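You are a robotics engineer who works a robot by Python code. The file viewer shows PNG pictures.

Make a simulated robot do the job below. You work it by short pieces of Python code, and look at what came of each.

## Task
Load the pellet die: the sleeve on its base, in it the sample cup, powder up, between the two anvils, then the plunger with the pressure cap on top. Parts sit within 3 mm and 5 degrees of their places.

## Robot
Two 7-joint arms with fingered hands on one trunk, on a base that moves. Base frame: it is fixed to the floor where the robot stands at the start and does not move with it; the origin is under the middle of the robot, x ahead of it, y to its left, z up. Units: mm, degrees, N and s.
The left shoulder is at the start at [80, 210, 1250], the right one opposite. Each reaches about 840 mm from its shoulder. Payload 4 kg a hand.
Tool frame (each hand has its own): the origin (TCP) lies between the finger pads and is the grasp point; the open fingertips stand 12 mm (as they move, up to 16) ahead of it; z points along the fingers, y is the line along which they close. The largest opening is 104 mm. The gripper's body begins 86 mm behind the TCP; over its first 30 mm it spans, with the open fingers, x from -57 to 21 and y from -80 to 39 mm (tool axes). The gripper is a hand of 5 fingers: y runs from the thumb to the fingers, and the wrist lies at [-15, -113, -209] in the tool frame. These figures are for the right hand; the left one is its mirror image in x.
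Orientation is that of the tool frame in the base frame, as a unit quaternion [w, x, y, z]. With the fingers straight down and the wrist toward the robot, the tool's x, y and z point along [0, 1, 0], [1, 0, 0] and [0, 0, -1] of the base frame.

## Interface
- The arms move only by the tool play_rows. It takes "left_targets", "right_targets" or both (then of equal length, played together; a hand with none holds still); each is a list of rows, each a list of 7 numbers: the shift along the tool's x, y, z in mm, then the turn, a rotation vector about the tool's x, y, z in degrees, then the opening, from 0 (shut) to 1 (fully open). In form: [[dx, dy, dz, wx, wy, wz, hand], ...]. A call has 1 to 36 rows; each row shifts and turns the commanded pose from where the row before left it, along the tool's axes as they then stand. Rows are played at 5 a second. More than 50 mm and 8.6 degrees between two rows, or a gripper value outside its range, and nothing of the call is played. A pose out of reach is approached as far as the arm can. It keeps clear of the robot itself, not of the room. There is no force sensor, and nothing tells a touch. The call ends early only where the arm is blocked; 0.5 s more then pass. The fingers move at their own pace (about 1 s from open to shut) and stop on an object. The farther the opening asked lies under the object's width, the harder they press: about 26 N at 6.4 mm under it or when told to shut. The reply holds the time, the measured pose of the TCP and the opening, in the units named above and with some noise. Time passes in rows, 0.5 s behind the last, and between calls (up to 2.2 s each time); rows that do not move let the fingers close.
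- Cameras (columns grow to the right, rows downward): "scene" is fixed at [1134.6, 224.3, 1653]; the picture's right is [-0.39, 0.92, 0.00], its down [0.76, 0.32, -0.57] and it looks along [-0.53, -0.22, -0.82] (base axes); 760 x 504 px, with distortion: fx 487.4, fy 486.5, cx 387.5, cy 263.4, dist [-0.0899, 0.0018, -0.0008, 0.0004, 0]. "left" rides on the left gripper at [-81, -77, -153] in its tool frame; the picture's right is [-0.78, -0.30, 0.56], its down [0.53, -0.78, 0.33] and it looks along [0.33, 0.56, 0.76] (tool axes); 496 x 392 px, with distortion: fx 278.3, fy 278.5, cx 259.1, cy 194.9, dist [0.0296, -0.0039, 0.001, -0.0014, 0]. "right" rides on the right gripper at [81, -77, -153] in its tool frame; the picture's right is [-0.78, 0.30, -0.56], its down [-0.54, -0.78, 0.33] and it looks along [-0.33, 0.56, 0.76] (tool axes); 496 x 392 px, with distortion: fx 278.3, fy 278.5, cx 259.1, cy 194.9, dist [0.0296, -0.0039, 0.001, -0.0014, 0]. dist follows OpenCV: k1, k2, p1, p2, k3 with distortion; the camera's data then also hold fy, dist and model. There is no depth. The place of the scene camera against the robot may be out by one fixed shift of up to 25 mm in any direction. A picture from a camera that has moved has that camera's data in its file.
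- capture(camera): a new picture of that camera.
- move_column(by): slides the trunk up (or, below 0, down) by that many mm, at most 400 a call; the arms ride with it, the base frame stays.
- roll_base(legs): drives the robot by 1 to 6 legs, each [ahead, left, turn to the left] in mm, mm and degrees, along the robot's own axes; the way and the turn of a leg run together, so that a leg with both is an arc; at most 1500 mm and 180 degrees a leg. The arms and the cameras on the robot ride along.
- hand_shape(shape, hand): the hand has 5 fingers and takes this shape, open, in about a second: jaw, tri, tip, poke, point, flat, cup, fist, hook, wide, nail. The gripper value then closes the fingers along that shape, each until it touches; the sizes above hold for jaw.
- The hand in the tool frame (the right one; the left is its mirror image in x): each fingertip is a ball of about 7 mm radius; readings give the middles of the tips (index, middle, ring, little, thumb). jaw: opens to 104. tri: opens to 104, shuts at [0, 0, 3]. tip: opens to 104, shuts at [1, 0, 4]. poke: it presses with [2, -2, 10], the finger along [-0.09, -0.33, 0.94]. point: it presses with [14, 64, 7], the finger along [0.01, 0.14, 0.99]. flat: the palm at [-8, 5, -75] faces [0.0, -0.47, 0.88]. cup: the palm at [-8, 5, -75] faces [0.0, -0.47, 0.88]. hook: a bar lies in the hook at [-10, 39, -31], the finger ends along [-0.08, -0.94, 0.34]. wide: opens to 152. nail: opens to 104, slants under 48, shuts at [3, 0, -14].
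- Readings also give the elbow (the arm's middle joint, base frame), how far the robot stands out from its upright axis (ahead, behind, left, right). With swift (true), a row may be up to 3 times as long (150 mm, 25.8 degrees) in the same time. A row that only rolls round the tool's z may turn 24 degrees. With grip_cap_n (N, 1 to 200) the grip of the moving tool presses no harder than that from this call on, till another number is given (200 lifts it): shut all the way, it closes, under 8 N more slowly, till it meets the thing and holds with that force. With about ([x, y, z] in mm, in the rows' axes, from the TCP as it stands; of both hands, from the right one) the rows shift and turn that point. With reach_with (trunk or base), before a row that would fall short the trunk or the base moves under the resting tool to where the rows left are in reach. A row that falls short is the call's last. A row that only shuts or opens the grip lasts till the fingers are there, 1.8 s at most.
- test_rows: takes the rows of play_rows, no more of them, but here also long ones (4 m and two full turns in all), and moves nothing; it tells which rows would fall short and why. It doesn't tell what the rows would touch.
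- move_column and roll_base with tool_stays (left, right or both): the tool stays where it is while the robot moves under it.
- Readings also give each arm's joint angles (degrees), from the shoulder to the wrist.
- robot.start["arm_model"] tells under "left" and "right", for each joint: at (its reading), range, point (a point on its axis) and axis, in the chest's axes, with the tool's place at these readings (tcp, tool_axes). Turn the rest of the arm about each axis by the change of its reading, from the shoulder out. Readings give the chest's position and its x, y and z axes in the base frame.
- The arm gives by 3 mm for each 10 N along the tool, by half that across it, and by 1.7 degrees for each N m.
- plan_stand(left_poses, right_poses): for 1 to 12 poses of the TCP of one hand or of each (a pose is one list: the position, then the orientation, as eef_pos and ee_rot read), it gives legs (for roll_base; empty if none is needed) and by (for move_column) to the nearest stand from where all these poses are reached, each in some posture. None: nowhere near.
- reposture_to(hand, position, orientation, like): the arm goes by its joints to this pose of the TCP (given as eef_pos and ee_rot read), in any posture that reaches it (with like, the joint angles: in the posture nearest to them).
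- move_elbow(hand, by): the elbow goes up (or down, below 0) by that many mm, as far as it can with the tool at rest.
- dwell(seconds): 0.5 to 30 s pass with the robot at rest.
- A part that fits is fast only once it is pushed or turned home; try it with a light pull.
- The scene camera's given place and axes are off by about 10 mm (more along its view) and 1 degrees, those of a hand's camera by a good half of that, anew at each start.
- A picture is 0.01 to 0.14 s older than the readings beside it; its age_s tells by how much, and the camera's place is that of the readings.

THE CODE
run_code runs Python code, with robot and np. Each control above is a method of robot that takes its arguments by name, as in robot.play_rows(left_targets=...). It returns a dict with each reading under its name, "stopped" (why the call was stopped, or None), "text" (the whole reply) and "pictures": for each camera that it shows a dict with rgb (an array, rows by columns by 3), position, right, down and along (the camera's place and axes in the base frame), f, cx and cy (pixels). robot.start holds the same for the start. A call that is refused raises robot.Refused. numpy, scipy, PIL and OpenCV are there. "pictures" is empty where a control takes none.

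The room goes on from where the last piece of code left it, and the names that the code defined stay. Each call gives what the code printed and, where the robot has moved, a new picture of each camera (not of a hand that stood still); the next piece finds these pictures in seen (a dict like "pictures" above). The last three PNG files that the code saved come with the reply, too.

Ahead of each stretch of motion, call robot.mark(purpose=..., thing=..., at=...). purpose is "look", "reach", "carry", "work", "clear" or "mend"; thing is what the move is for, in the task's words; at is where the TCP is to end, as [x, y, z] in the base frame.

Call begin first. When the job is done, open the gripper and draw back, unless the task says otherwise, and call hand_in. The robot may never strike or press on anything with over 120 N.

Request:
begin()

```text
The code runs in /workdir/runs/start0.
time_s: 0.0
left_eef_pos: [549.7, 221.2, 1157.4]
left_ee_rot: [-0.001, 0.708, 0.706, 0.0]
left_opening: 103.4
left_shape: jaw
left_fingertips: [[-6.4, 57.9, 3.1], [11.6, 58.6, 3.6], [28.6, 60.3, 0.8], [42.9, 57.0, -19.2], [0.1, -58.8, 2.2]]
left_joint angles: [21.6, 63.7, -22.6, 95.7, 25.2, -115.5, 15.3]
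left_elbow: [320.1, 312.1, 1101.0]
right_eef_pos: [444.0, -121.3, 1151.4]
right_ee_rot: [-0.001, 0.707, 0.707, 0.0]
right_opening: 103.6
right_shape: jaw
right_fingertips: [[6.1, 57.9, 3.2], [-11.7, 58.9, 4.3], [-28.6, 59.4, 0.2], [-43.5, 57.2, -19.2], [0.1, -58.8, 1.5]]
right_joint angles: [-52.5, 66.5, 39.3, 116.8, -55.1, -115.4, -30.2]
right_elbow: [234.7, 10.4, 1116.7]
trunk travel left (down, up): [-625.0, 215.0]
robot x, y, heading: [-2.1, -1.0, -0.1]
stands out: [626.0, 270.0, 379.0, 299.0]
chest position: [3.8, 1.4, 1249.3]
chest axes: [[1.0, 0.0, -0.0027], [0.0, 1.0, -0.0009], [0.0027, 0.0009, 1.0]]
at 0 s; pictures: scene, right, left
```

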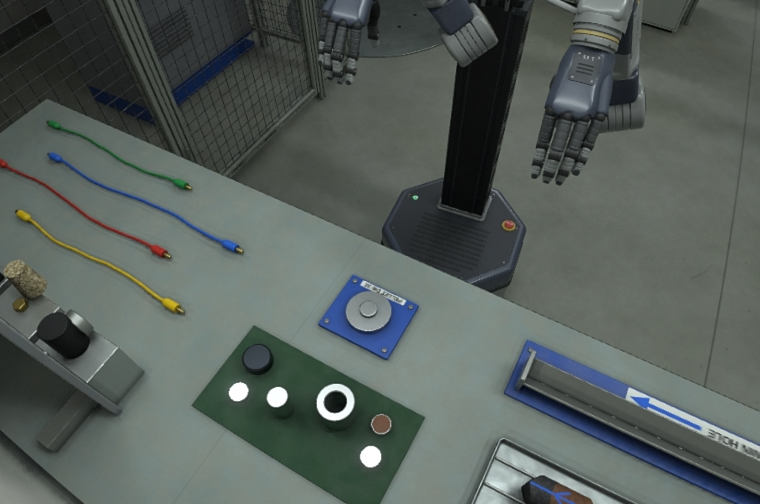

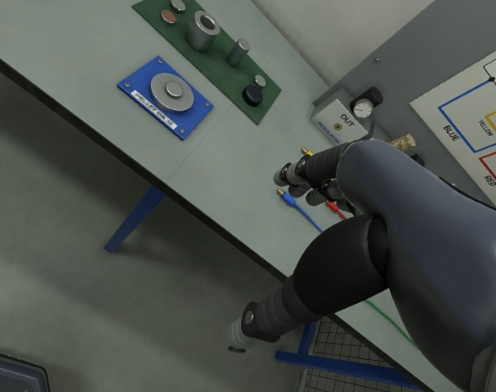

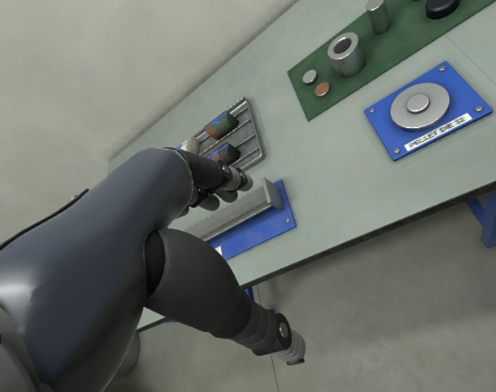

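```python
from PIL import Image
import cv2, json
print(robot.start.keys())
P=robot.start['pictures']
for k,v in P.items():
    print(k,{a:(b if a!='rgb' else b.shape) for a,b in v.items()})
def crop(pic,box,s,name):
    im=Image.fromarray(pic['rgb']).crop(box)
    im=im.resize((im.width*s,im.height*s),Image.BICUBIC); im.save(name)
crop(P['scene'],(180,260,440,504),4,'a.png')
crop(P['right'],(100,0,300,150),5,'b.png')
crop(P['left'],(280,0,496,170),5,'c.png')
print(robot.start['arm_model'])
print([m for m in dir(robot) if not m.startswith('_')])
```

```text
dict_keys(['stopped', 'text', 'time_s', 'left_eef_pos', 'left_ee_rot', 'left_opening', 'left_shape', 'left_fingertips', 'left_joint angles', 'left_elbow', 'right_eef_pos', 'right_ee_rot', 'right_opening', 'right_shape', 'right_fingertips', 'right_joint angles', 'right_elbow', 'trunk travel left (down, up)', 'robot x, y, heading', 'stands out', 'chest position', 'chest axes', 'pictures', 'arm_model'])
scene {'position': array([1134.6,  224.3, 1653. ]), 'right': array([-0.3854,  0.9227,  0.    ]), 'down': array([ 0.758 ,  0.3166, -0.5702]), 'along': array([-0.5262, -0.2198, -0.8215]), 'f': 487.4, 'cx': 387.5, 'cy': 263.4, 'fy': 486.5, 'dist': array([-0.0899,  0.0018, -0.0008,  0.0004,  0.    ]), 'model': 'radial', 'age_s': 0.094, 'rgb': (504, 760, 3)}
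right {'position': array([ 366.5,  -40.6, 1303. ]), 'right': array([ 0.2978, -0.7748,  0.5577]), 'down': array([-0.7764, -0.5366, -0.3308]), 'along': array([ 0.5555, -0.3344, -0.7613]), 'f': 278.3, 'cx': 259.1, 'cy': 194.9, 'fy': 278.5, 'dist': array([ 0.0296, -0.0039,  0.001 , -0.0014,  0.    ]), 'model': 'radial', 'age_s': 0.085, 'rgb': (392, 496, 3)}
left {'position': array([ 473.8,  140.8, 1311.1]), 'right': array([-0.2964, -0.7772, -0.555 ]), 'down': array([-0.7785,  0.5333, -0.3309]), 'along': array([ 0.5532,  0.334 , -0.7632]), 'f': 278.3, 'cx': 259.1, 'cy': 194.9, 'fy': 278.5, 'dist': array([ 0.0296, -0.0039,  0.001 , -0.0014,  0.    ]), 'model': 'radial', 'age_s': 0.082, 'rgb': (392, 496, 3)}
{'left': {'at': [21.64, 63.74, -22.58, 95.73, 25.22, -115.47, 15.29], 'range': [[-107.0, 107.0], [-66.0, 124.0], [-147.0, 147.0], [2.0, 147.0], [-164.0, 164.0], [-115.0, 115.0], [-172.0, 172.0]], 'point': [[76.4, 208.8, 70.5], [76.6, 208.9, 0.5], [151.7, 238.7, -39.1], [316.6, 312.4, -148.0], [340.6, 283.3, -57.5], [428.9, 234.5, 119.8], [471.3, 234.6, 64.1]], 'axis': [[-0.0027, -0.0009, 1.0], [0.3688, -0.9295, 0.0002], [-0.8348, -0.3312, 0.4398], [0.1837, -0.9206, -0.3446], [-0.4331, 0.2389, -0.8691], [-0.2099, -0.9644, -0.1605], [-0.6051, -0.0008, 0.7961]], 'slides': [False, False, False, False, False, False, False], 'tcp': [543.2, 219.7, -89.0], 'tool_axes': [[-0.0001, 1.0, 0.001], [1.0, 0.0001, 0.0041], [0.0041, 0.001, -1.0]]}, 'right': {'at': [-52.46, 66.55, 39.32, 116.83, -55.12, -115.42, -30.24], 'range': [[-107.0, 107.0], [-66.0, 124.0], [-147.0, 147.0], [2.0, 147.0], [-164.0, 164.0], [-115.0, 115.0], [-172.0, 172.0]], 'point': [[76.4, -211.2, 70.1], [76.6, -211.1, 0.1], [127.0, -145.6, -35.5], [230.8, 10.1, -132.8], [249.3, -45.4, -54.1], [323.0, -138.3, 111.9], [365.4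, -138.3, 56.1]], 'axis': [[0.0027, 0.0009, -1.0], [0.7929, -0.6093, 0.0016], [0.5601, 0.7278, -0.3958], [0.4613, -0.6708, -0.5806], [0.3613, -0.4557, 0.8135], [-0.4009, -0.8636, -0.3057], [0.6053, 0.0008, -0.796]], 'slides': [False, False, False, False, False, False, False], 'tcp': [437.4, -123.1, -96.9], 'tool_axes': [[0.0, 1.0, 0.001], [1.0, 0.0, 0.0044], [0.0044, 0.001, -1.0]]}}
['Refused', 'start']
at 0 s; pictures: a.png, b.png, c.png
```

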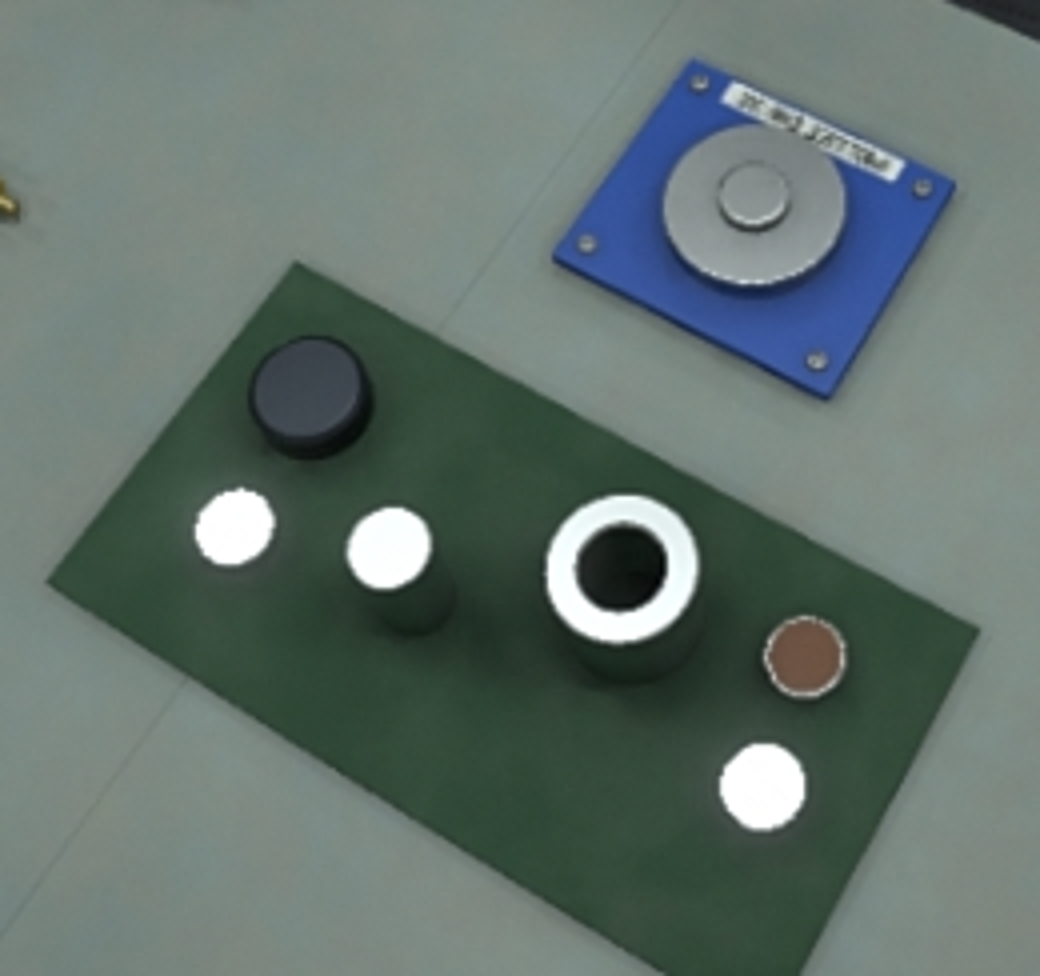

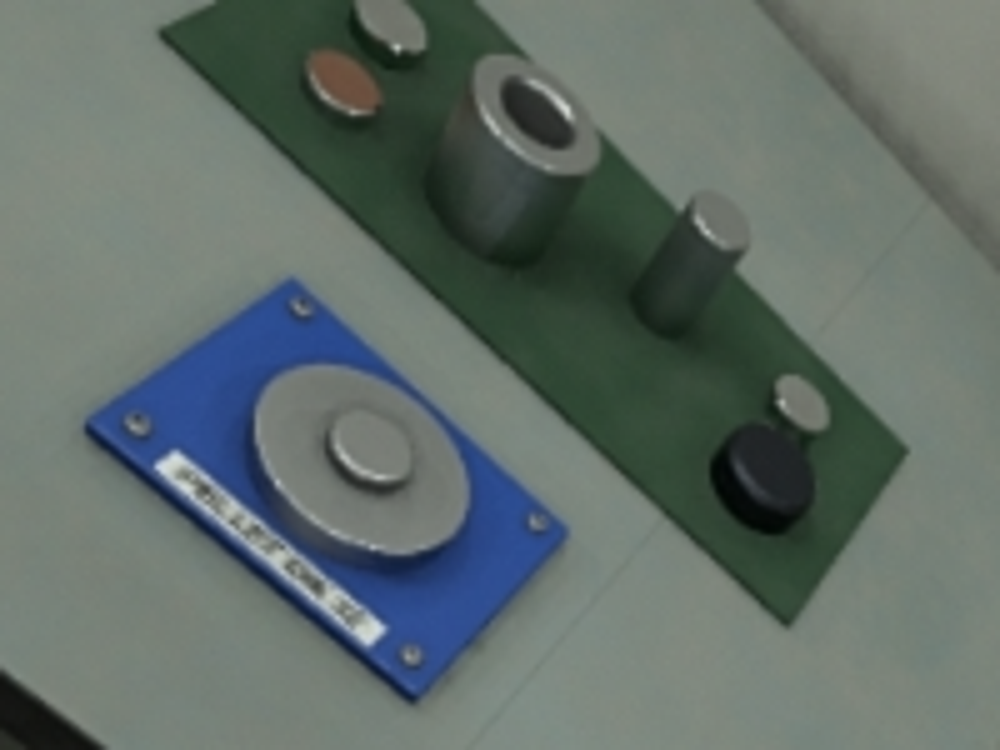

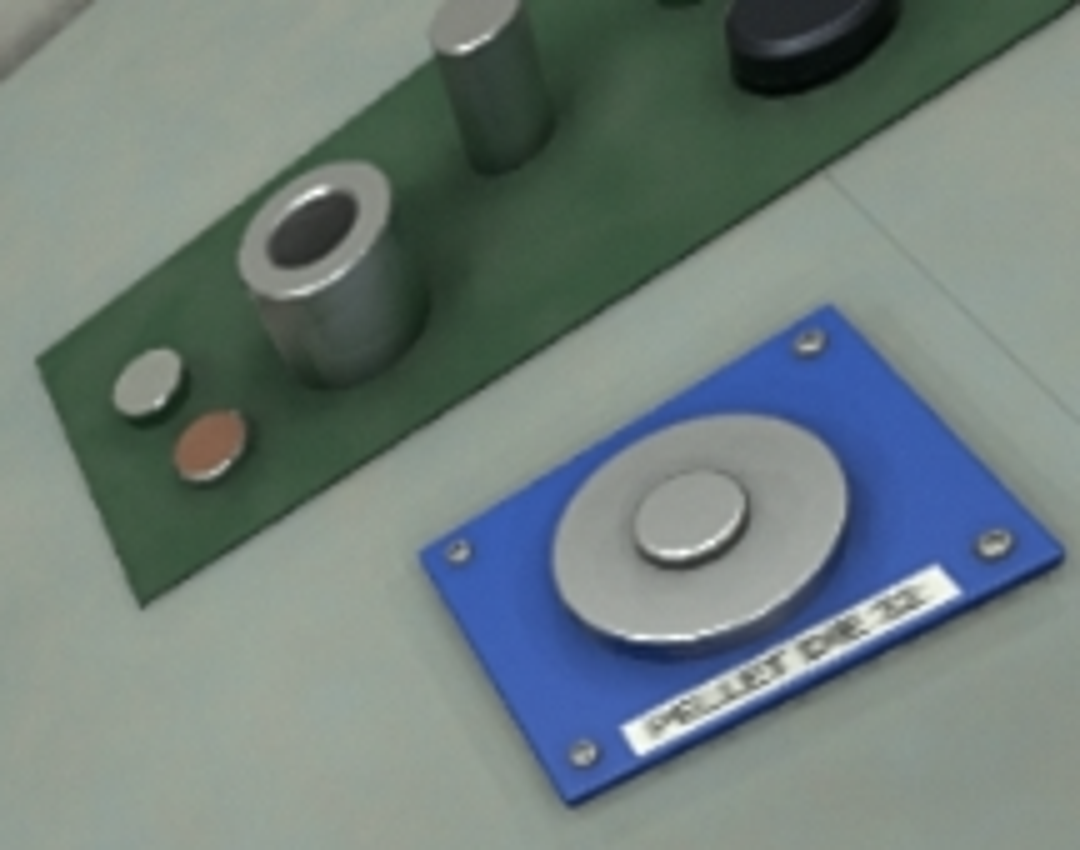

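```python
from scipy.spatial.transform import Rotation as Rot
from scipy.optimize import least_squares
def grab(cam,n=6):
    ims=[];ps=[]
    for i in range(n):
        r=robot.capture(camera=cam); p=r['pictures'][cam]; ims.append(p['rgb'].astype(float)); ps.append(p)
    q=dict(ps[-1]); q['rgb']=np.clip(np.mean(ims,0)+.5,0,255).astype(np.uint8); q['f32']=np.mean(ims,0)
    for k in ('position','right','down','along'): q[k]=np.mean([p[k] for p in ps],0)
    q['reading']=r
    return q
def Rc(p):
    M=np.array([p['right'],p['down'],p['along']]); U,S,Vt=np.linalg.svd(M); return U@Vt
def Kc(p): return np.array([[p['f'],0,p['cx']],[0,p['fy'],p['cy']],[0,0,1.]])
def proj(p,X):
    X=np.atleast_2d(np.array(X,float)); Xc=(X-p['position'])@Rc(p).T
    uv,_=cv2.projectPoints(Xc,np.zeros(3),np.zeros(3),Kc(p),np.array(p['dist'],float)); return uv[:,0]
def ray(p,uv):
    n=cv2.undistortPointsIter(np.array(uv,float).reshape(-1,1,2),Kc(p),np.array(p['dist'],float),None,None,(3,50,1e-9))[:,0]
    d=np.c_[n,np.ones(len(n))]@Rc(p); return d/np.linalg.norm(d,axis=1)[:,None]
def onz(p,uv,z):
    d=ray(p,uv); t=(z-p['position'][2])/d[:,2]; return p['position']+d*t[:,None]
def tri(obs):
    A=np.zeros((3,3));b=np.zeros(3)
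    for p,uv in obs:
        d=ray(p,uv)[0]; M=np.eye(3)-np.outer(d,d); A+=M;b+=M@p['position']
    X=np.linalg.solve(A,b); return X,[np.round(proj(p,X)[0]-uv,1) for p,uv in obs]
S0=grab('scene');R0=grab('right');L0=grab('left')
print(S0['reading'].keys(), S0['reading']['time_s'])
crop(S0,(180,260,440,504),4,'a.png')
crop(R0,(100,0,300,150),5,'b.png')
crop(L0,(280,0,496,170),5,'c.png')
f=lambda x,y,x0,y0,s:(x0+(x+.5)/s-.5,y0+(y+.5)/s-.5)
s=lambda x,y:f(x,y,180,260,4); r_=lambda x,y:f(x,y,100,0,5); l_=lambda x,y:f(x,y,280,0,5)
pts={'boss':(s(754,194),r_(371,447),l_(691,515)),
'sleeve':(s(622,568),r_(536,113),l_(314,229)),
'cup':(s(805,657),r_(343,82),l_(210,446)),
'anvL':(s(763,786),r_(391,22),l_(148,382)),
'screw1':(s(699,82),r_(412,655),l_(994,543)),
'screw2':(s(922,187),r_(137,424),l_(582,752)),
'screw3':(s(817,360),r_(301,306),l_(457,550)),
'screw4':(s(587,243),r_(538,521),l_(809,342)),
'matc':(s(979,629),r_(161,33),l_(142,607)),
}
for k,(a,b,c) in pts.items():
    print(k,*tri([(S0,a),(R0,b),(L0,c)])); print('   RL',*tri([(R0,b),(L0,c)]))
for k,(a,b) in {'plunger':(s(389,547),r_(719,221)),'anvR':(s(235,527),r_(801,403)),'cap':(s(309,389),r_(767,468))}.items():
    print(k,*tri([(S0,a),(R0,b)]))
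```

```text
Traceback (most recent call last):
  File "code2", line 29, in <module>
    print(S0['reading'].keys(), S0['reading']['time_s'])
                                ~~~~~~~~~~~~~^^^^^^^^^^
KeyError: 'time_s'
at 0 s; pictures: none, as the robot has not moved
```

```python
print(S0['reading'].keys(), S0['reading']['text'])
crop(S0,(180,260,440,504),4,'a.png')
crop(R0,(100,0,300,150),5,'b.png')
crop(L0,(280,0,496,170),5,'c.png')
f=lambda x,y,x0,y0,s:(x0+(x+.5)/s-.5,y0+(y+.5)/s-.5)
s=lambda x,y:f(x,y,180,260,4); r_=lambda x,y:f(x,y,100,0,5); l_=lambda x,y:f(x,y,280,0,5)
pts={'boss':(s(754,194),r_(371,447),l_(691,515)),
'sleeve':(s(622,568),r_(536,113),l_(314,229)),
'cup':(s(805,657),r_(343,82),l_(210,446)),
'anvL':(s(763,786),r_(391,22),l_(148,382)),
'screw1':(s(699,82),r_(412,655),l_(994,543)),
'screw2':(s(922,187),r_(137,424),l_(582,752)),
'screw3':(s(817,360),r_(301,306),l_(457,550)),
'screw4':(s(587,243),r_(538,521),l_(809,342)),
'matc':(s(979,629),r_(161,33),l_(142,607)),
}
for k,(a,b,c) in pts.items():
    print(k,*tri([(S0,a),(R0,b),(L0,c)])); print('   RL',*tri([(R0,b),(L0,c)]))
for k,(a,b) in {'plunger':(s(389,547),r_(719,221)),'anvR':(s(235,527),r_(801,403)),'cap':(s(309,389),r_(767,468))}.items():
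    print(k,*tri([(S0,a),(R0,b)]))
```

```text
dict_keys(['stopped', 'text', 'taken', 'pictures']) taken
boss [751.62709767  19.15948019 891.29161723] [array([-3.9, -0.7]), array([-3.9, -1.8]), array([0.1, 0.1])]
   RL [761.27076089  14.68233943 880.66149982] [array([-1. ,  0.5]), array([-0.1, -1.4])]
sleeve [935.94628809  46.18727479 915.65740316] [array([-4.2, -0.9]), array([-2.8, -1.6]), array([-0.2,  0.4])]
   RL [948.65376551  42.6538972  907.0573969 ] [array([-0.6,  0.4]), array([-0.1, -0.9])]
cup [928.72384283 117.5404077  868.76901398] [array([-5.3, -0.9]), array([-3.6, -1.7]), array([-0.7,  0.2])]
   RL [940.4722758  114.54334986 859.70000359] [array([-1. ,  0.5]), array([-0.2, -1.2])]
anvL [982.04498395 122.36693643 869.33647836] [array([-5.5, -0.9]), array([-3.4, -2. ]), array([-0.5,  0.4])]
   RL [997.86209151 119.75738708 858.06355975] [array([-0.7,  0.5]), array([-0.2, -0.9])]
screw1 [697.47921432 -32.89016622 874.95672491] [array([-3.1, -0.5]), array([-3.5, -1.6]), array([ 0.9, -0. ])]
   RL [706.30582645 -38.3034593  862.902269  ] [array([-1. ,  0.5]), array([-0. , -1.4])]
screw2 [710.8778793   82.64049763 873.71732519] [array([-4.9, -0.4]), array([-5.2, -2.5]), array([-0.2,  0.4])]
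   RL [720.68954012  78.94098343 860.88690921] [array([-1.3,  0.5]), array([-0.1, -1.5])]
screw3 [807.47066766  71.92820835 871.0718059 ] [array([-4.7, -0.6]), array([-4. , -2.2]), array([-0.1,  0.4])]
   RL [819.84395922  68.26247156 858.54250643] [array([-0.9,  0.4]), array([-0.1, -1.1])]
screw4 [793.90415147 -43.85373308 872.02914238] [array([-3. , -0.7]), array([-2.7, -1.4]), array([0.6, 0.2])]
   RL [804.58540474 -49.18356378 860.94221228] [array([-0.6,  0.3]), array([-0. , -0.9])]
matc [889.18722601 175.69513659 859.15099511] [array([-6.5, -0.7]), array([-5.2, -2.4]), array([-1.1,  0.1])]
   RL [901.12166453 173.01081951 848.80855401] [array([-1.6,  0.7]), array([-0.2, -1.7])]
plunger [964.13326057 -38.22345634 918.0143572 ] [array([-2.5, -0.8]), array([-1.7, -0.7])]
anvR [ 971.13743611 -118.22198344  870.28055779] [array([-1.8, -0.7]), array([-1.2, -0.4])]
cap [ 906.47963275 -117.7605435   877.94572245] [array([-1.3, -0.5]), array([-1. , -0.3])]
at 0 s; pictures: a.png, b.png, c.png
```

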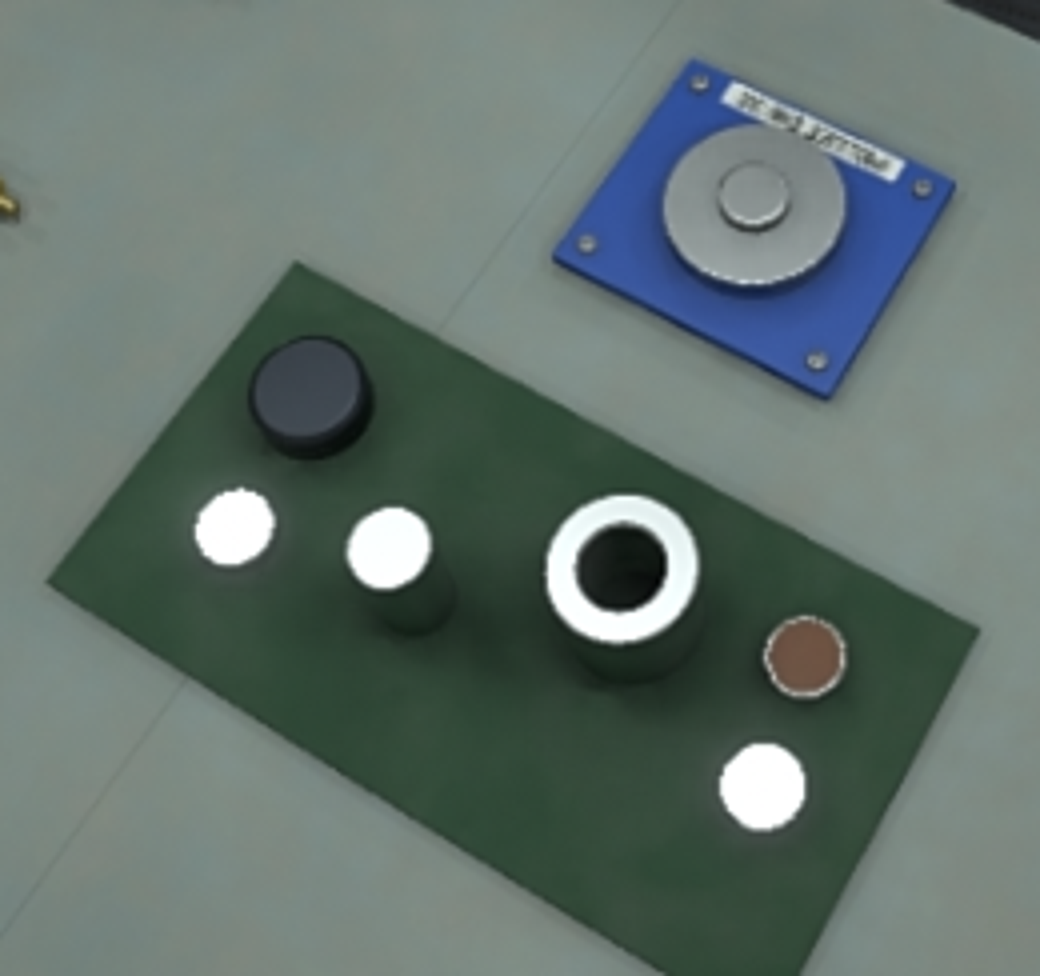

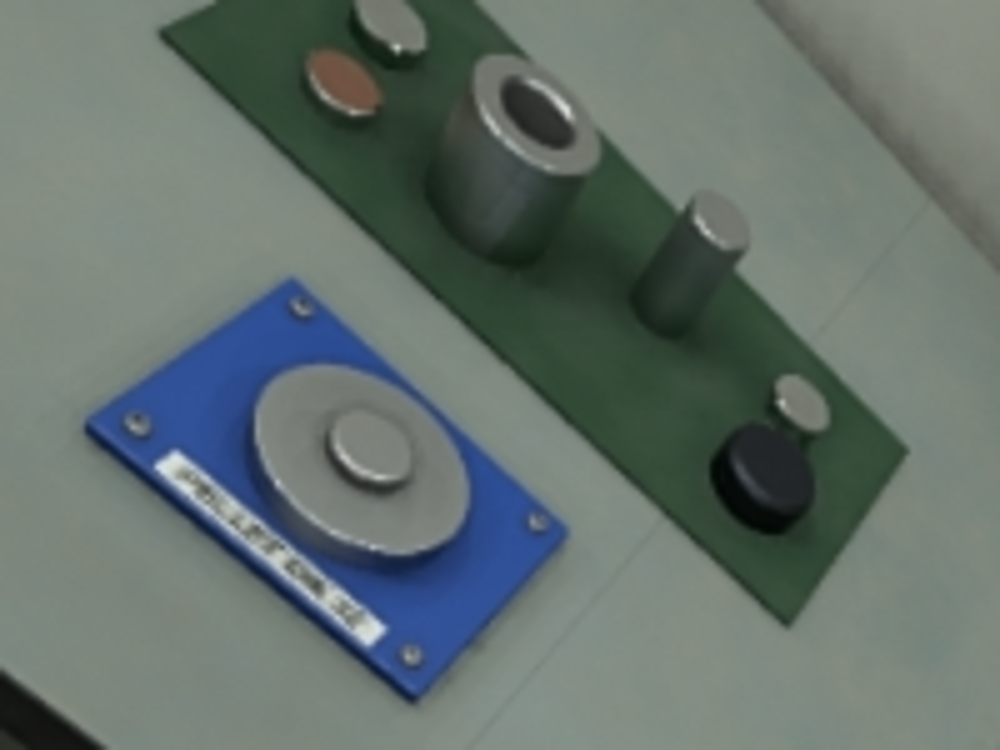

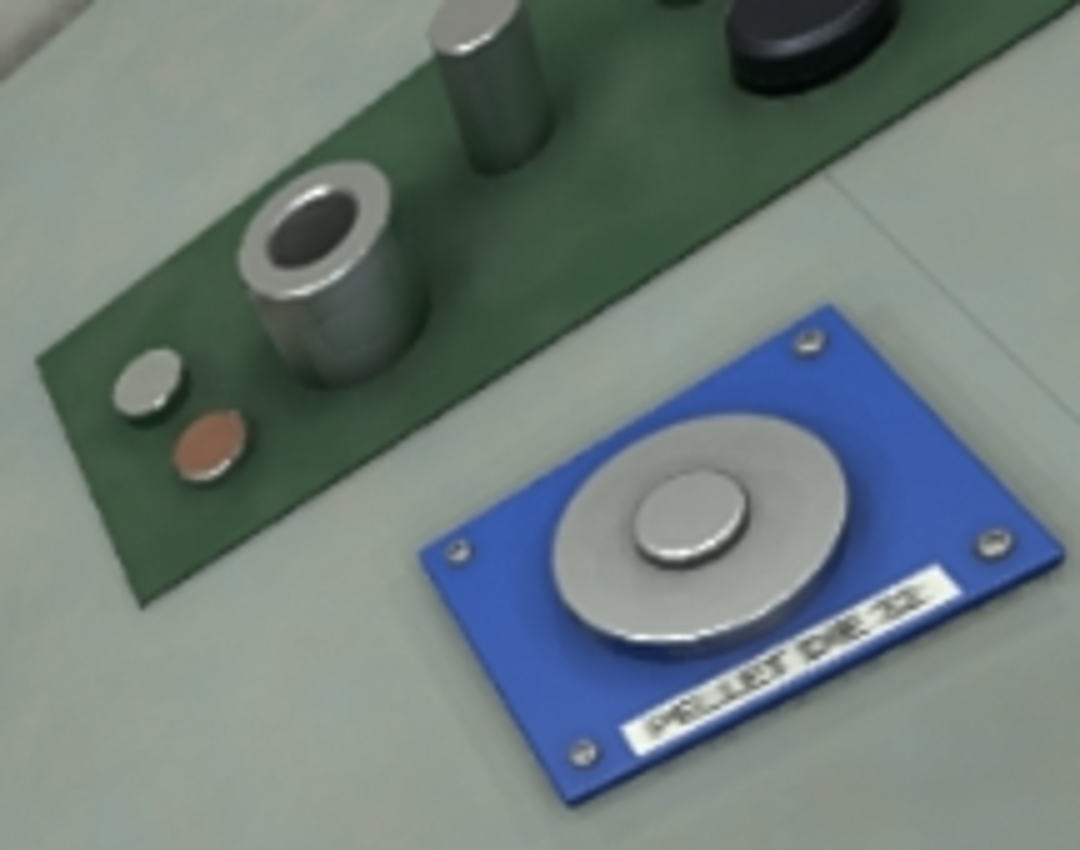

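```python
np.set_printoptions(precision=2,suppress=True,linewidth=160)
print('edge scene',onz(S0,[(48,99),(230,178),(380,243),(500,297),(755,410)],862))
print('edge right',onz(R0,[(0,58),(160,182),(280,272)],855))
print('edge left',onz(L0,[(495,182),(260,272)],855))
print('leg R foot',onz(R0,[(108,248)],0), onz(R0,[(278,356),(420,385)],100))
print('leg L foot',onz(L0,[(488,245)],0))
Image.fromarray(S0['rgb']).resize((1520,1008),Image.BICUBIC).save('a.png')
Image.fromarray(R0['rgb']).resize((992,784),Image.BICUBIC).save('b.png')
Image.fromarray(L0['rgb']).resize((992,784),Image.BICUBIC).save('c.png')
q=[0,.7071,.7071,0]
L=[[940,45,900]+q,[990,120,872]+q,[935,116,872]+q,[757,17,930]+q,[757,17,1020]+q,[940,45,980]+q]
Rr=[[975,-120,872]+q,[968,-40,910]+q,[910,-120,880]+q,[757,17,950]+q,[757,17,1060]+q]
r=robot.plan_stand(left_poses=L,right_poses=Rr); print(r)
ps=[robot.capture(camera='left')['pictures']['left'] for i in range(4)]
for p in ps: print(p['position'],p['along'].round(5).tolist())
```

```text
edge scene [[  477.29 -1080.79   862.  ]
 [  547.34  -410.53   862.  ]
 [  587.12   -20.93   862.  ]
 [  617.5    239.26   862.  ]
 [  668.97   718.09   862.  ]]
edge right [[ 632.88  211.53  855.  ]
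 [ 597.19  -57.28  855.  ]
 [ 567.4  -339.33  855.  ]]
edge left [[602.46  12.92 855.  ]
 [653.46 395.7  855.  ]]
leg R foot [[656.1  -63.48   0.  ]] [[  539.72  -955.03   100.  ]
 [  738.32 -2087.75   100.  ]]
leg L foot [[655.15 -67.1    0.  ]]
{'stopped': None, 'text': 'legs: [[375.0, 75.0, 0.0], [0.0, 0.0, -15.0]]\nby: -100.0', 'legs': [[375.0, 75.0, 0.0], [0.0, 0.0, -15.0]], 'by': -100.0, 'pictures': {}}
[ 473.8  140.8 1311.1] [0.5532, 0.334, -0.7632]
[ 473.8  140.8 1311.1] [0.5532, 0.334, -0.7632]
[ 473.8  140.8 1311.1] [0.5532, 0.334, -0.7632]
[ 473.8  140.8 1311.1] [0.5532, 0.334, -0.7632]
at 0 s; pictures: scene, a.png, b.png, c.png
```

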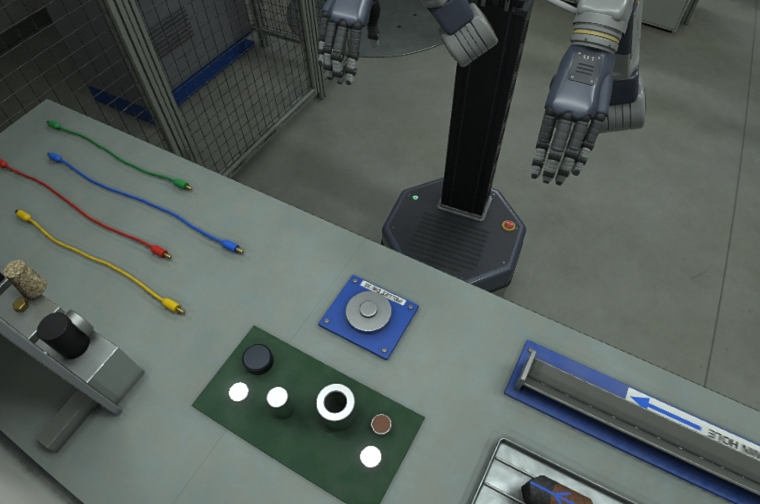

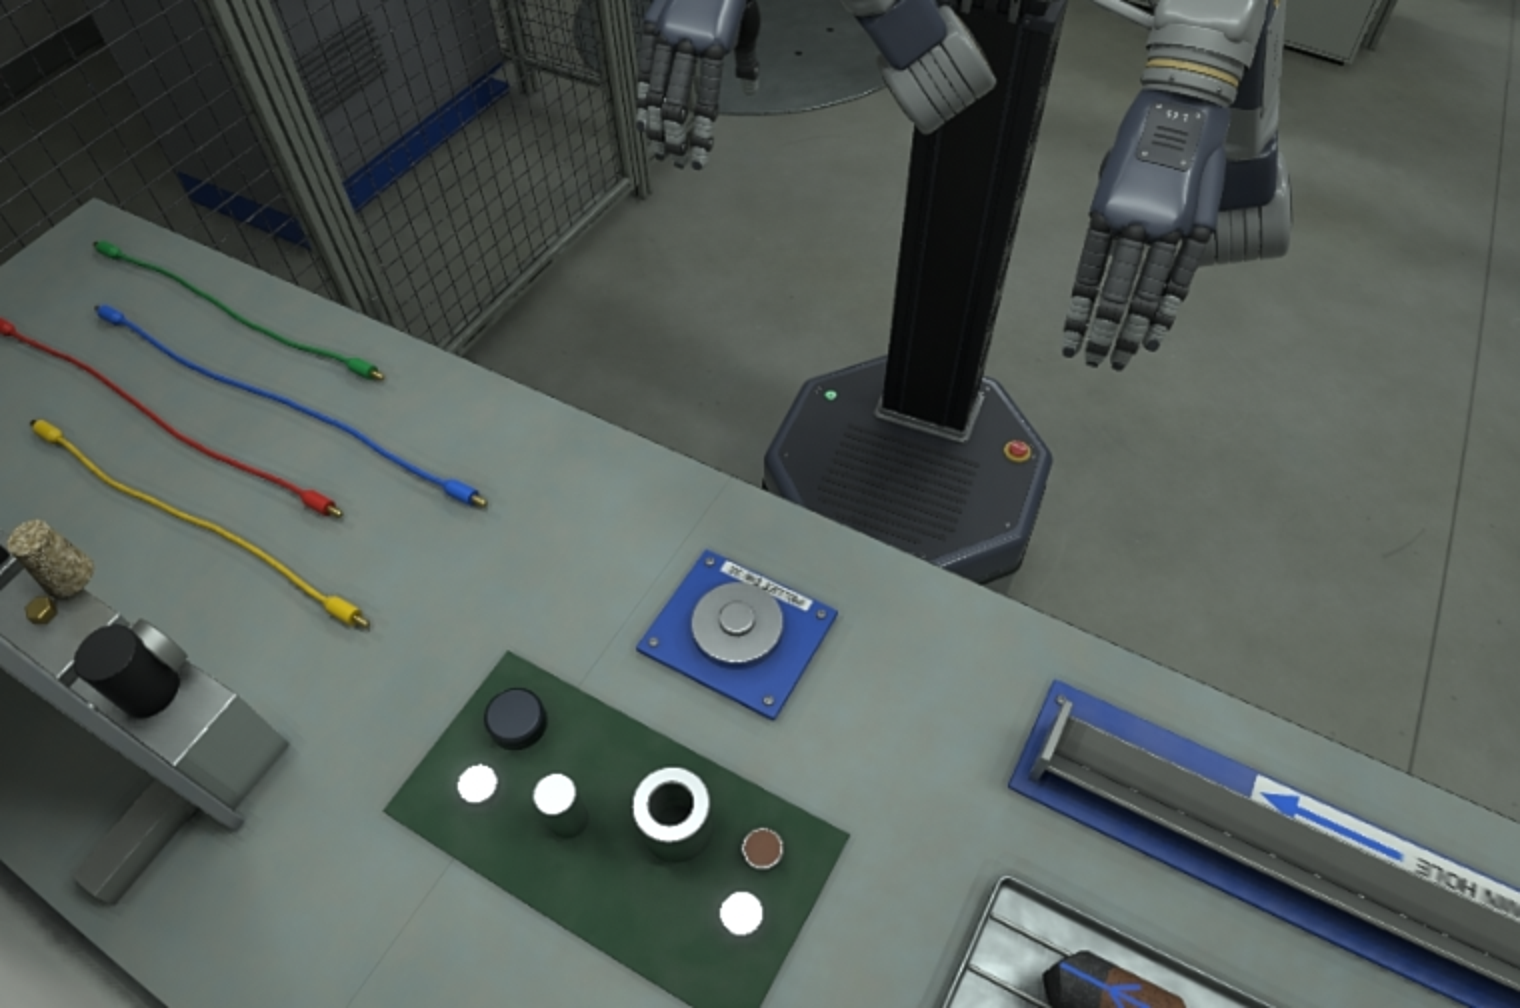

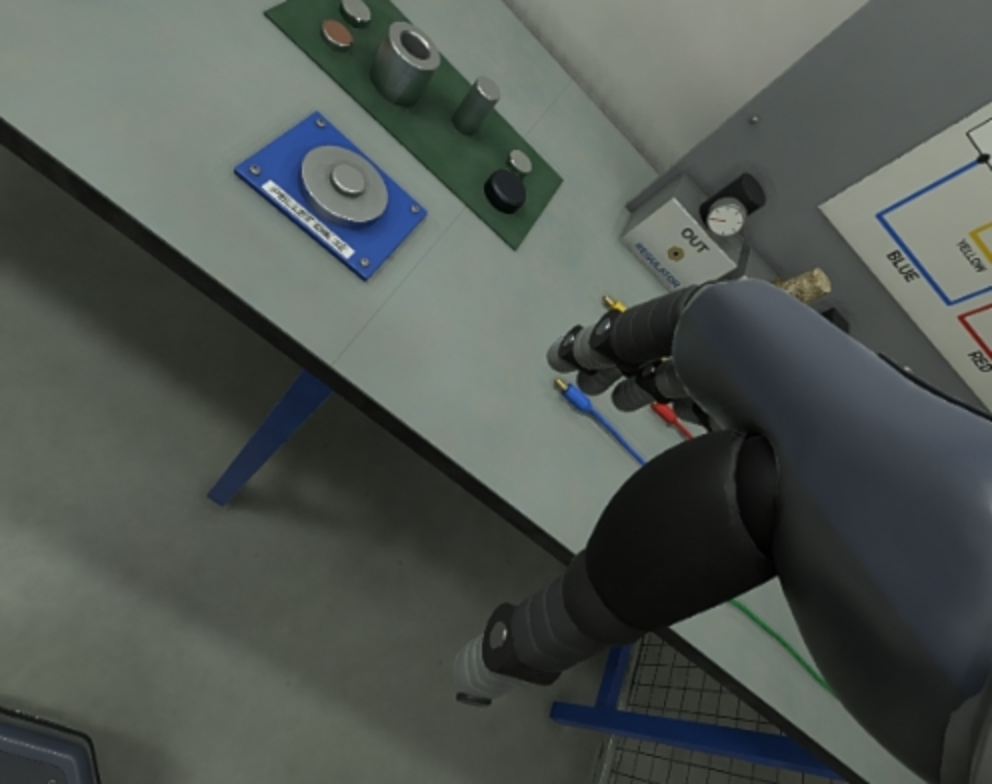

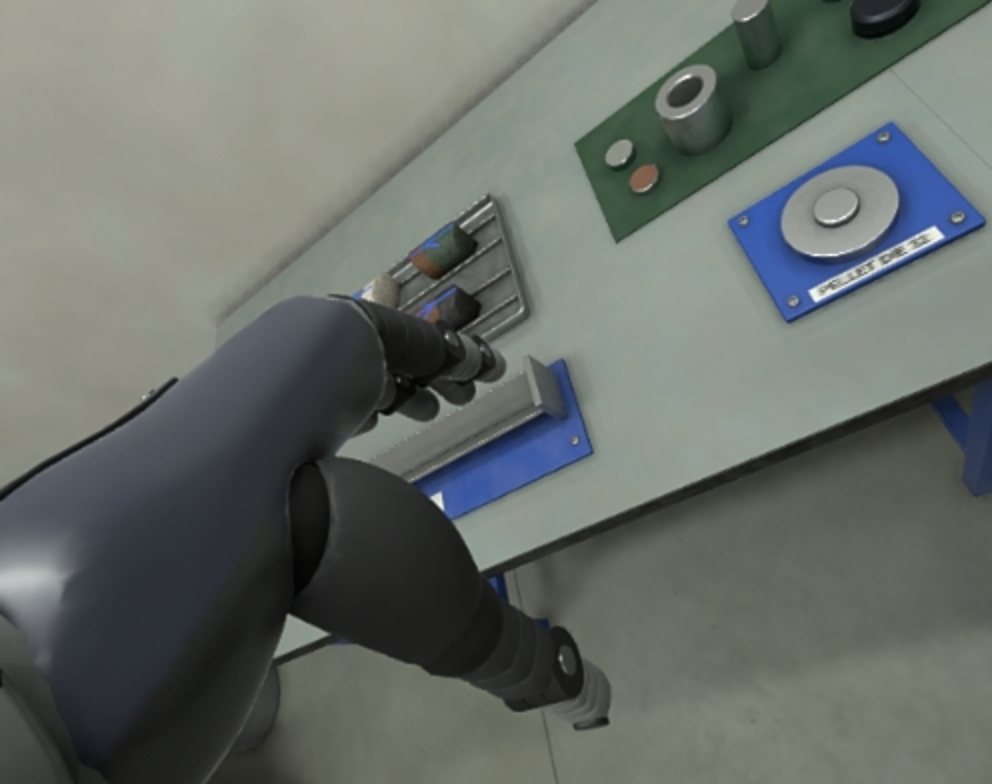

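```python
AM=robot.start['arm_model']
def fk(h,q,full=False):
    m=AM[h]; R=np.eye(3); t=np.zeros(3); pts=[]
    for i in range(7):
        a=np.array(m['axis'][i]); a=a/np.linalg.norm(a); p=np.array(m['point'][i])
        pts.append(R@p+t)
        Ri=Rot.from_rotvec(a*np.radians(q[i]-m['at'][i])).as_matrix()
        t=t+R@(p-Ri@p); R=R@Ri
    T=R@np.array(m['tool_axes']).T; P=R@np.array(m['tcp'])+t
    return (P,T,pts) if full else (P,T)
def Rdown(yaw):
    return Rot.from_euler('z',yaw,degrees=True).as_matrix()@np.array([[0,1,0],[1,0,0],[0,0,-1.]])
def ik(h,P,T,stand,q0=None):
    x,y,hd,z=stand; Rb=Rot.from_euler('z',hd,degrees=True).as_matrix()
    Pc=Rb.T@(np.array(P)-[x,y,z])-[4,2,0]; Tc=Rb.T@T
    rg=np.array(AM[h]['range']); mid=rg.mean(1); half=(rg[:,1]-rg[:,0])/2
    if q0 is None: q0=np.clip(AM[h]['at'],rg[:,0]+5,rg[:,1]-5)
    def res(q):
        p,t=fk(h,q); return np.r_[p-Pc,3*np.degrees(Rot.from_matrix(t@Tc.T).as_rotvec()),1.0*((q-mid)/half)**4]
    s=least_squares(res,q0,bounds=(rg[:,0],rg[:,1]),max_nfev=60)
    el=fk(h,s.x,True)[2][3]
    return s.x,np.linalg.norm(s.fun[:6]),Rb@el+[x,y,z]
for stand in [(300,0,0,1250),(300,0,0,1330),(270,0,0,1280)]:
    print(stand)
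    for h,P_,yaw in [('left',[945,44,895],-30),('left',[995,120,870],-45),('left',[995,120,950],-45),('left',[757,17,930],-30),('left',[757,17,1000],-45),('right',[980,-120,870],45),('right',[972,-40,910],30),('right',[757,17,960],30),('right',[757,17,1050],30)]:
        q,e,el=ik(h,P_,Rdown(yaw),stand); print('  ',h,P_,yaw,q.round(0),round(e,1),el.round(0))
```

```text
(300, 0, 0, 1250)
   left [945, 44, 895] -30 [  5.  48. -33.  58.  29. -63.  -7.] 0.0 [ 586.  237. 1036.]
   left [995, 120, 870] -45 [  5.  59. -18.  29.  43. -60. -49.] 0.0 [ 622.  235. 1079.]
   left [995, 120, 950] -45 [ 13.  65. -40.  39.  57. -66. -37.] 0.0 [ 633.  279. 1110.]
   left [757, 17, 930] -30 [ 27.  32. -65. 106.  20. -81.  18.] 0.0 [503. 292. 991.]
   left [757, 17, 1000] -45 [ 24.  43. -56. 107.  39. -88.   6.] 0.0 [ 551.  303. 1025.]
   right [980, -120, 870] 45 [-16.  61.  57.  37. -13. -67. -68.] 0.0 [ 620. -124. 1096.]
   right [972, -40, 910] 30 [-27.  55.  39.  50. -11. -66. -35.] 0.0 [ 582.  -92. 1066.]
   right [757, 17, 960] 30 [-62.  30.  43. 105. -12. -90. -17.] 0.0 [429. -85. 982.]
   right [757, 17, 1050] 30 [-74.  60.  62. 107. -38. -95. -39.] 0.0 [ 431.   38. 1091.]
(300, 0, 0, 1330)
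   left [945, 44, 895] -30 [ -1.  43. -25.  47.  25. -51. -14.] 0.0 [ 568.  215. 1099.]
   left [995, 120, 870] -45 [ -0.  64.  23.   2.  15. -45. -68.] 0.5 [ 639.  199. 1184.]
   left [995, 120, 950] -45 [  5.  59. -18.  29.  43. -60. -49.] 0.0 [ 622.  235. 1159.]
   left [757, 17, 930] -30 [ 27.  17. -61.  98.  11. -69.   7.] 0.0 [ 439.  260. 1041.]
   left [757, 17, 1000] -45 [ 25.  28. -57. 102.  29. -79.  -5.] 0.0 [ 489.  281. 1061.]
   right [980, -120, 870] 45 [ -7.  58.  46.  18.  -4. -53. -69.] 0.0 [ 621. -166. 1160.]
   right [972, -40, 910] 30 [-21.  50.  29.  39.  -2. -53. -34.] 0.0 [ 577. -122. 1124.]
   right [757, 17, 960] 30 [-54.  16.  31.  98.  -3. -76.  -8.] 0.0 [ 409. -150. 1038.]
   right [757, 17, 1050] 30 [-69.  36.  53. 105. -18. -90. -23.] 0.0 [ 421.  -50. 1080.]
(270, 0, 0, 1280)
   left [945, 44, 895] -30 [  0.  51. -30.  44.  30. -55. -13.] 0.0 [ 571.  220. 1081.]
   left [995, 120, 870] -45 [ -0.  69.   0.   2.  34. -47. -63.] 6.5 [ 620.  208. 1156.]
   left [995, 120, 950] -45 [  5.  71. -34.  17.  59. -58. -49.] 0.0 [ 623.  244. 1167.]
   left [757, 17, 930] -30 [ 21.  29. -57.  97.  18. -75.  12.] 0.0 [ 466.  274. 1012.]
   left [757, 17, 1000] -45 [ 21.  40. -52.  99.  37. -84.  -1.] 0.0 [ 512.  289. 1043.]
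   right [980, -120, 870] 45 [ -3.  66.  34.   9.   2. -53. -64.] 0.1 [ 614. -187. 1145.]
   right [972, -40, 910] 30 [-21.  60.  37.  33. -11. -56. -35.] 0.0 [ 577. -110. 1115.]
   right [757, 17, 960] 30 [-56.  29.  39.  97.  -8. -83. -17.] 0.0 [ 411.  -96. 1010.]
   right [757, 17, 1050] 30 [-69.  56.  62. 101. -32. -91. -37.] 0.0 [ 417.   22. 1103.]
at 0 s; pictures: none, as the robot has not moved
```

```python
LOG=[]
def rec(r,tag=''):
    global last
    last=r; LOG.append((tag,{k:v for k,v in r.items() if k!='pictures'})); return r
def brief(r,hs=('left','right')):
    print('t',r.get('time_s'),'stopped',r['stopped'])
    for h in hs:
        if h+'_eef_pos' in r: print(h,r[h+'_eef_pos'],r[h+'_ee_rot'],'open',r[h+'_opening'],r.get(h+'_shape'),'\n  tips',r[h+'_fingertips'],'\n  q',r[h+'_joint angles'],'elbow',r[h+'_elbow'])
S0['rd']=R0['rd']=L0['rd']=robot.start
robot.mark(purpose='reach',thing='sleeve',at=[855,221,1157])
r=rec(robot.roll_base(legs=[[305,0,0]]),'roll')
print(r['text'])
```

```text
time_s: 2.9
left_eef_pos: [858.4, 222.1, 1156.8]
left_ee_rot: [-0.001, 0.708, 0.706, -0.001]
left_opening: 103.4
left_shape: jaw
left_fingertips: [[-6.4, 57.9, 3.1], [11.6, 58.6, 3.6], [28.6, 60.3, 0.8], [42.9, 57.0, -19.2], [0.1, -58.8, 2.2]]
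left_joint angles: [21.7, 63.7, -22.5, 95.6, 25.3, -115.5, 15.2]
left_elbow: [627.5, 311.4, 1101.8]
right_eef_pos: [753.7, -121.0, 1150.4]
right_ee_rot: [-0.001, 0.707, 0.707, -0.001]
right_opening: 103.6
right_shape: jaw
right_fingertips: [[6.1, 57.9, 3.2], [-11.7, 58.9, 4.3], [-28.6, 59.4, 0.2], [-43.5, 57.2, -19.2], [0.1, -58.8, 1.5]]
right_joint angles: [-52.3, 66.6, 39.3, 116.6, -55.1, -115.4, -30.2]
right_elbow: [542.4, 10.7, 1119.2]
trunk travel left (down, up): [-625.0, 215.0]
robot x, y, heading: [307.2, 1.3, -0.3]
stands out: [627.0, 270.0, 379.0, 299.0]
chest position: [312.9, 1.7, 1249.3]
chest axes: [[1.0, 0.0001, -0.0035], [-0.0001, 1.0, -0.0009], [0.0035, 0.0009, 1.0]]
at 3 s; pictures: scene, right, left
```

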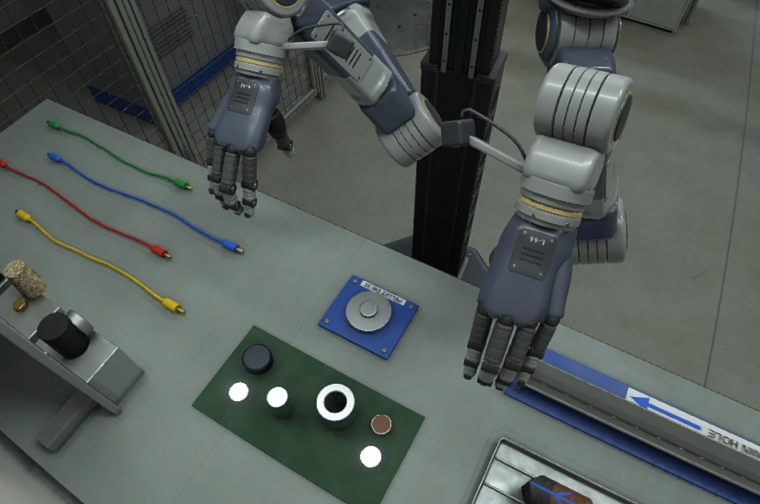

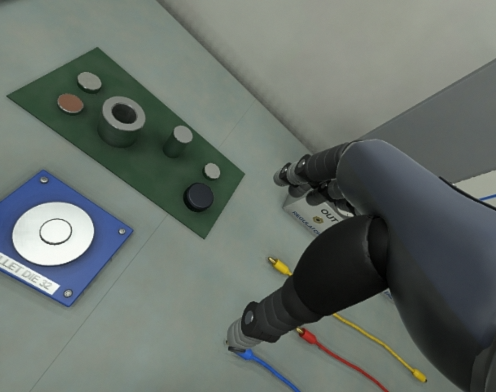

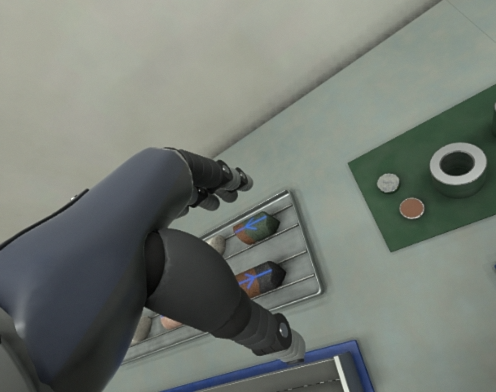

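```python
S1=grab('scene');R1=grab('right');L1=grab('left')
for p in (S1,R1,L1): p['rd']=last
def camtool(p,h):
    rd=p['rd']; q=rd[h+'_ee_rot']; T=Rot.from_quat(q[1:]+q[:1] if isinstance(q,list) else np.r_[q[1:],q[0]]).as_matrix()
    return T.T@(p['position']-np.array(rd[h+'_eef_pos'])), Rc(p)@T
for p,h in((R0,'right'),(R1,'right'),(L0,'left'),(L1,'left')):
    a,b=camtool(p,h); print(h,a,b.round(4).tolist())
crop(R1,(0,30,260,250),5,'a.png')
crop(R1,(0,160,160,320),6,'b.png')
crop(L1,(336,80,496,260),6,'c.png')
```

```text
right [  80.91  -77.71 -151.38] [[-0.774, 0.297, -0.5592], [-0.537, -0.7759, 0.3311], [-0.3355, 0.5566, 0.76]]
right [  80.3   -78.83 -153.28] [[-0.7763, 0.2949, -0.5572], [-0.5339, -0.7776, 0.3322], [-0.3353, 0.5553, 0.761]]
left [ -80.4   -75.89 -153.71] [[-0.7788, -0.2935, 0.5543], [0.5306, -0.7796, 0.3328], [0.3345, 0.5533, 0.7629]]
left [ -80.82  -76.91 -153.18] [[-0.7774, -0.2942, 0.556], [0.532, -0.7791, 0.3315], [0.3357, 0.5535, 0.7622]]
at 3 s; pictures: a.png, b.png, c.png
```

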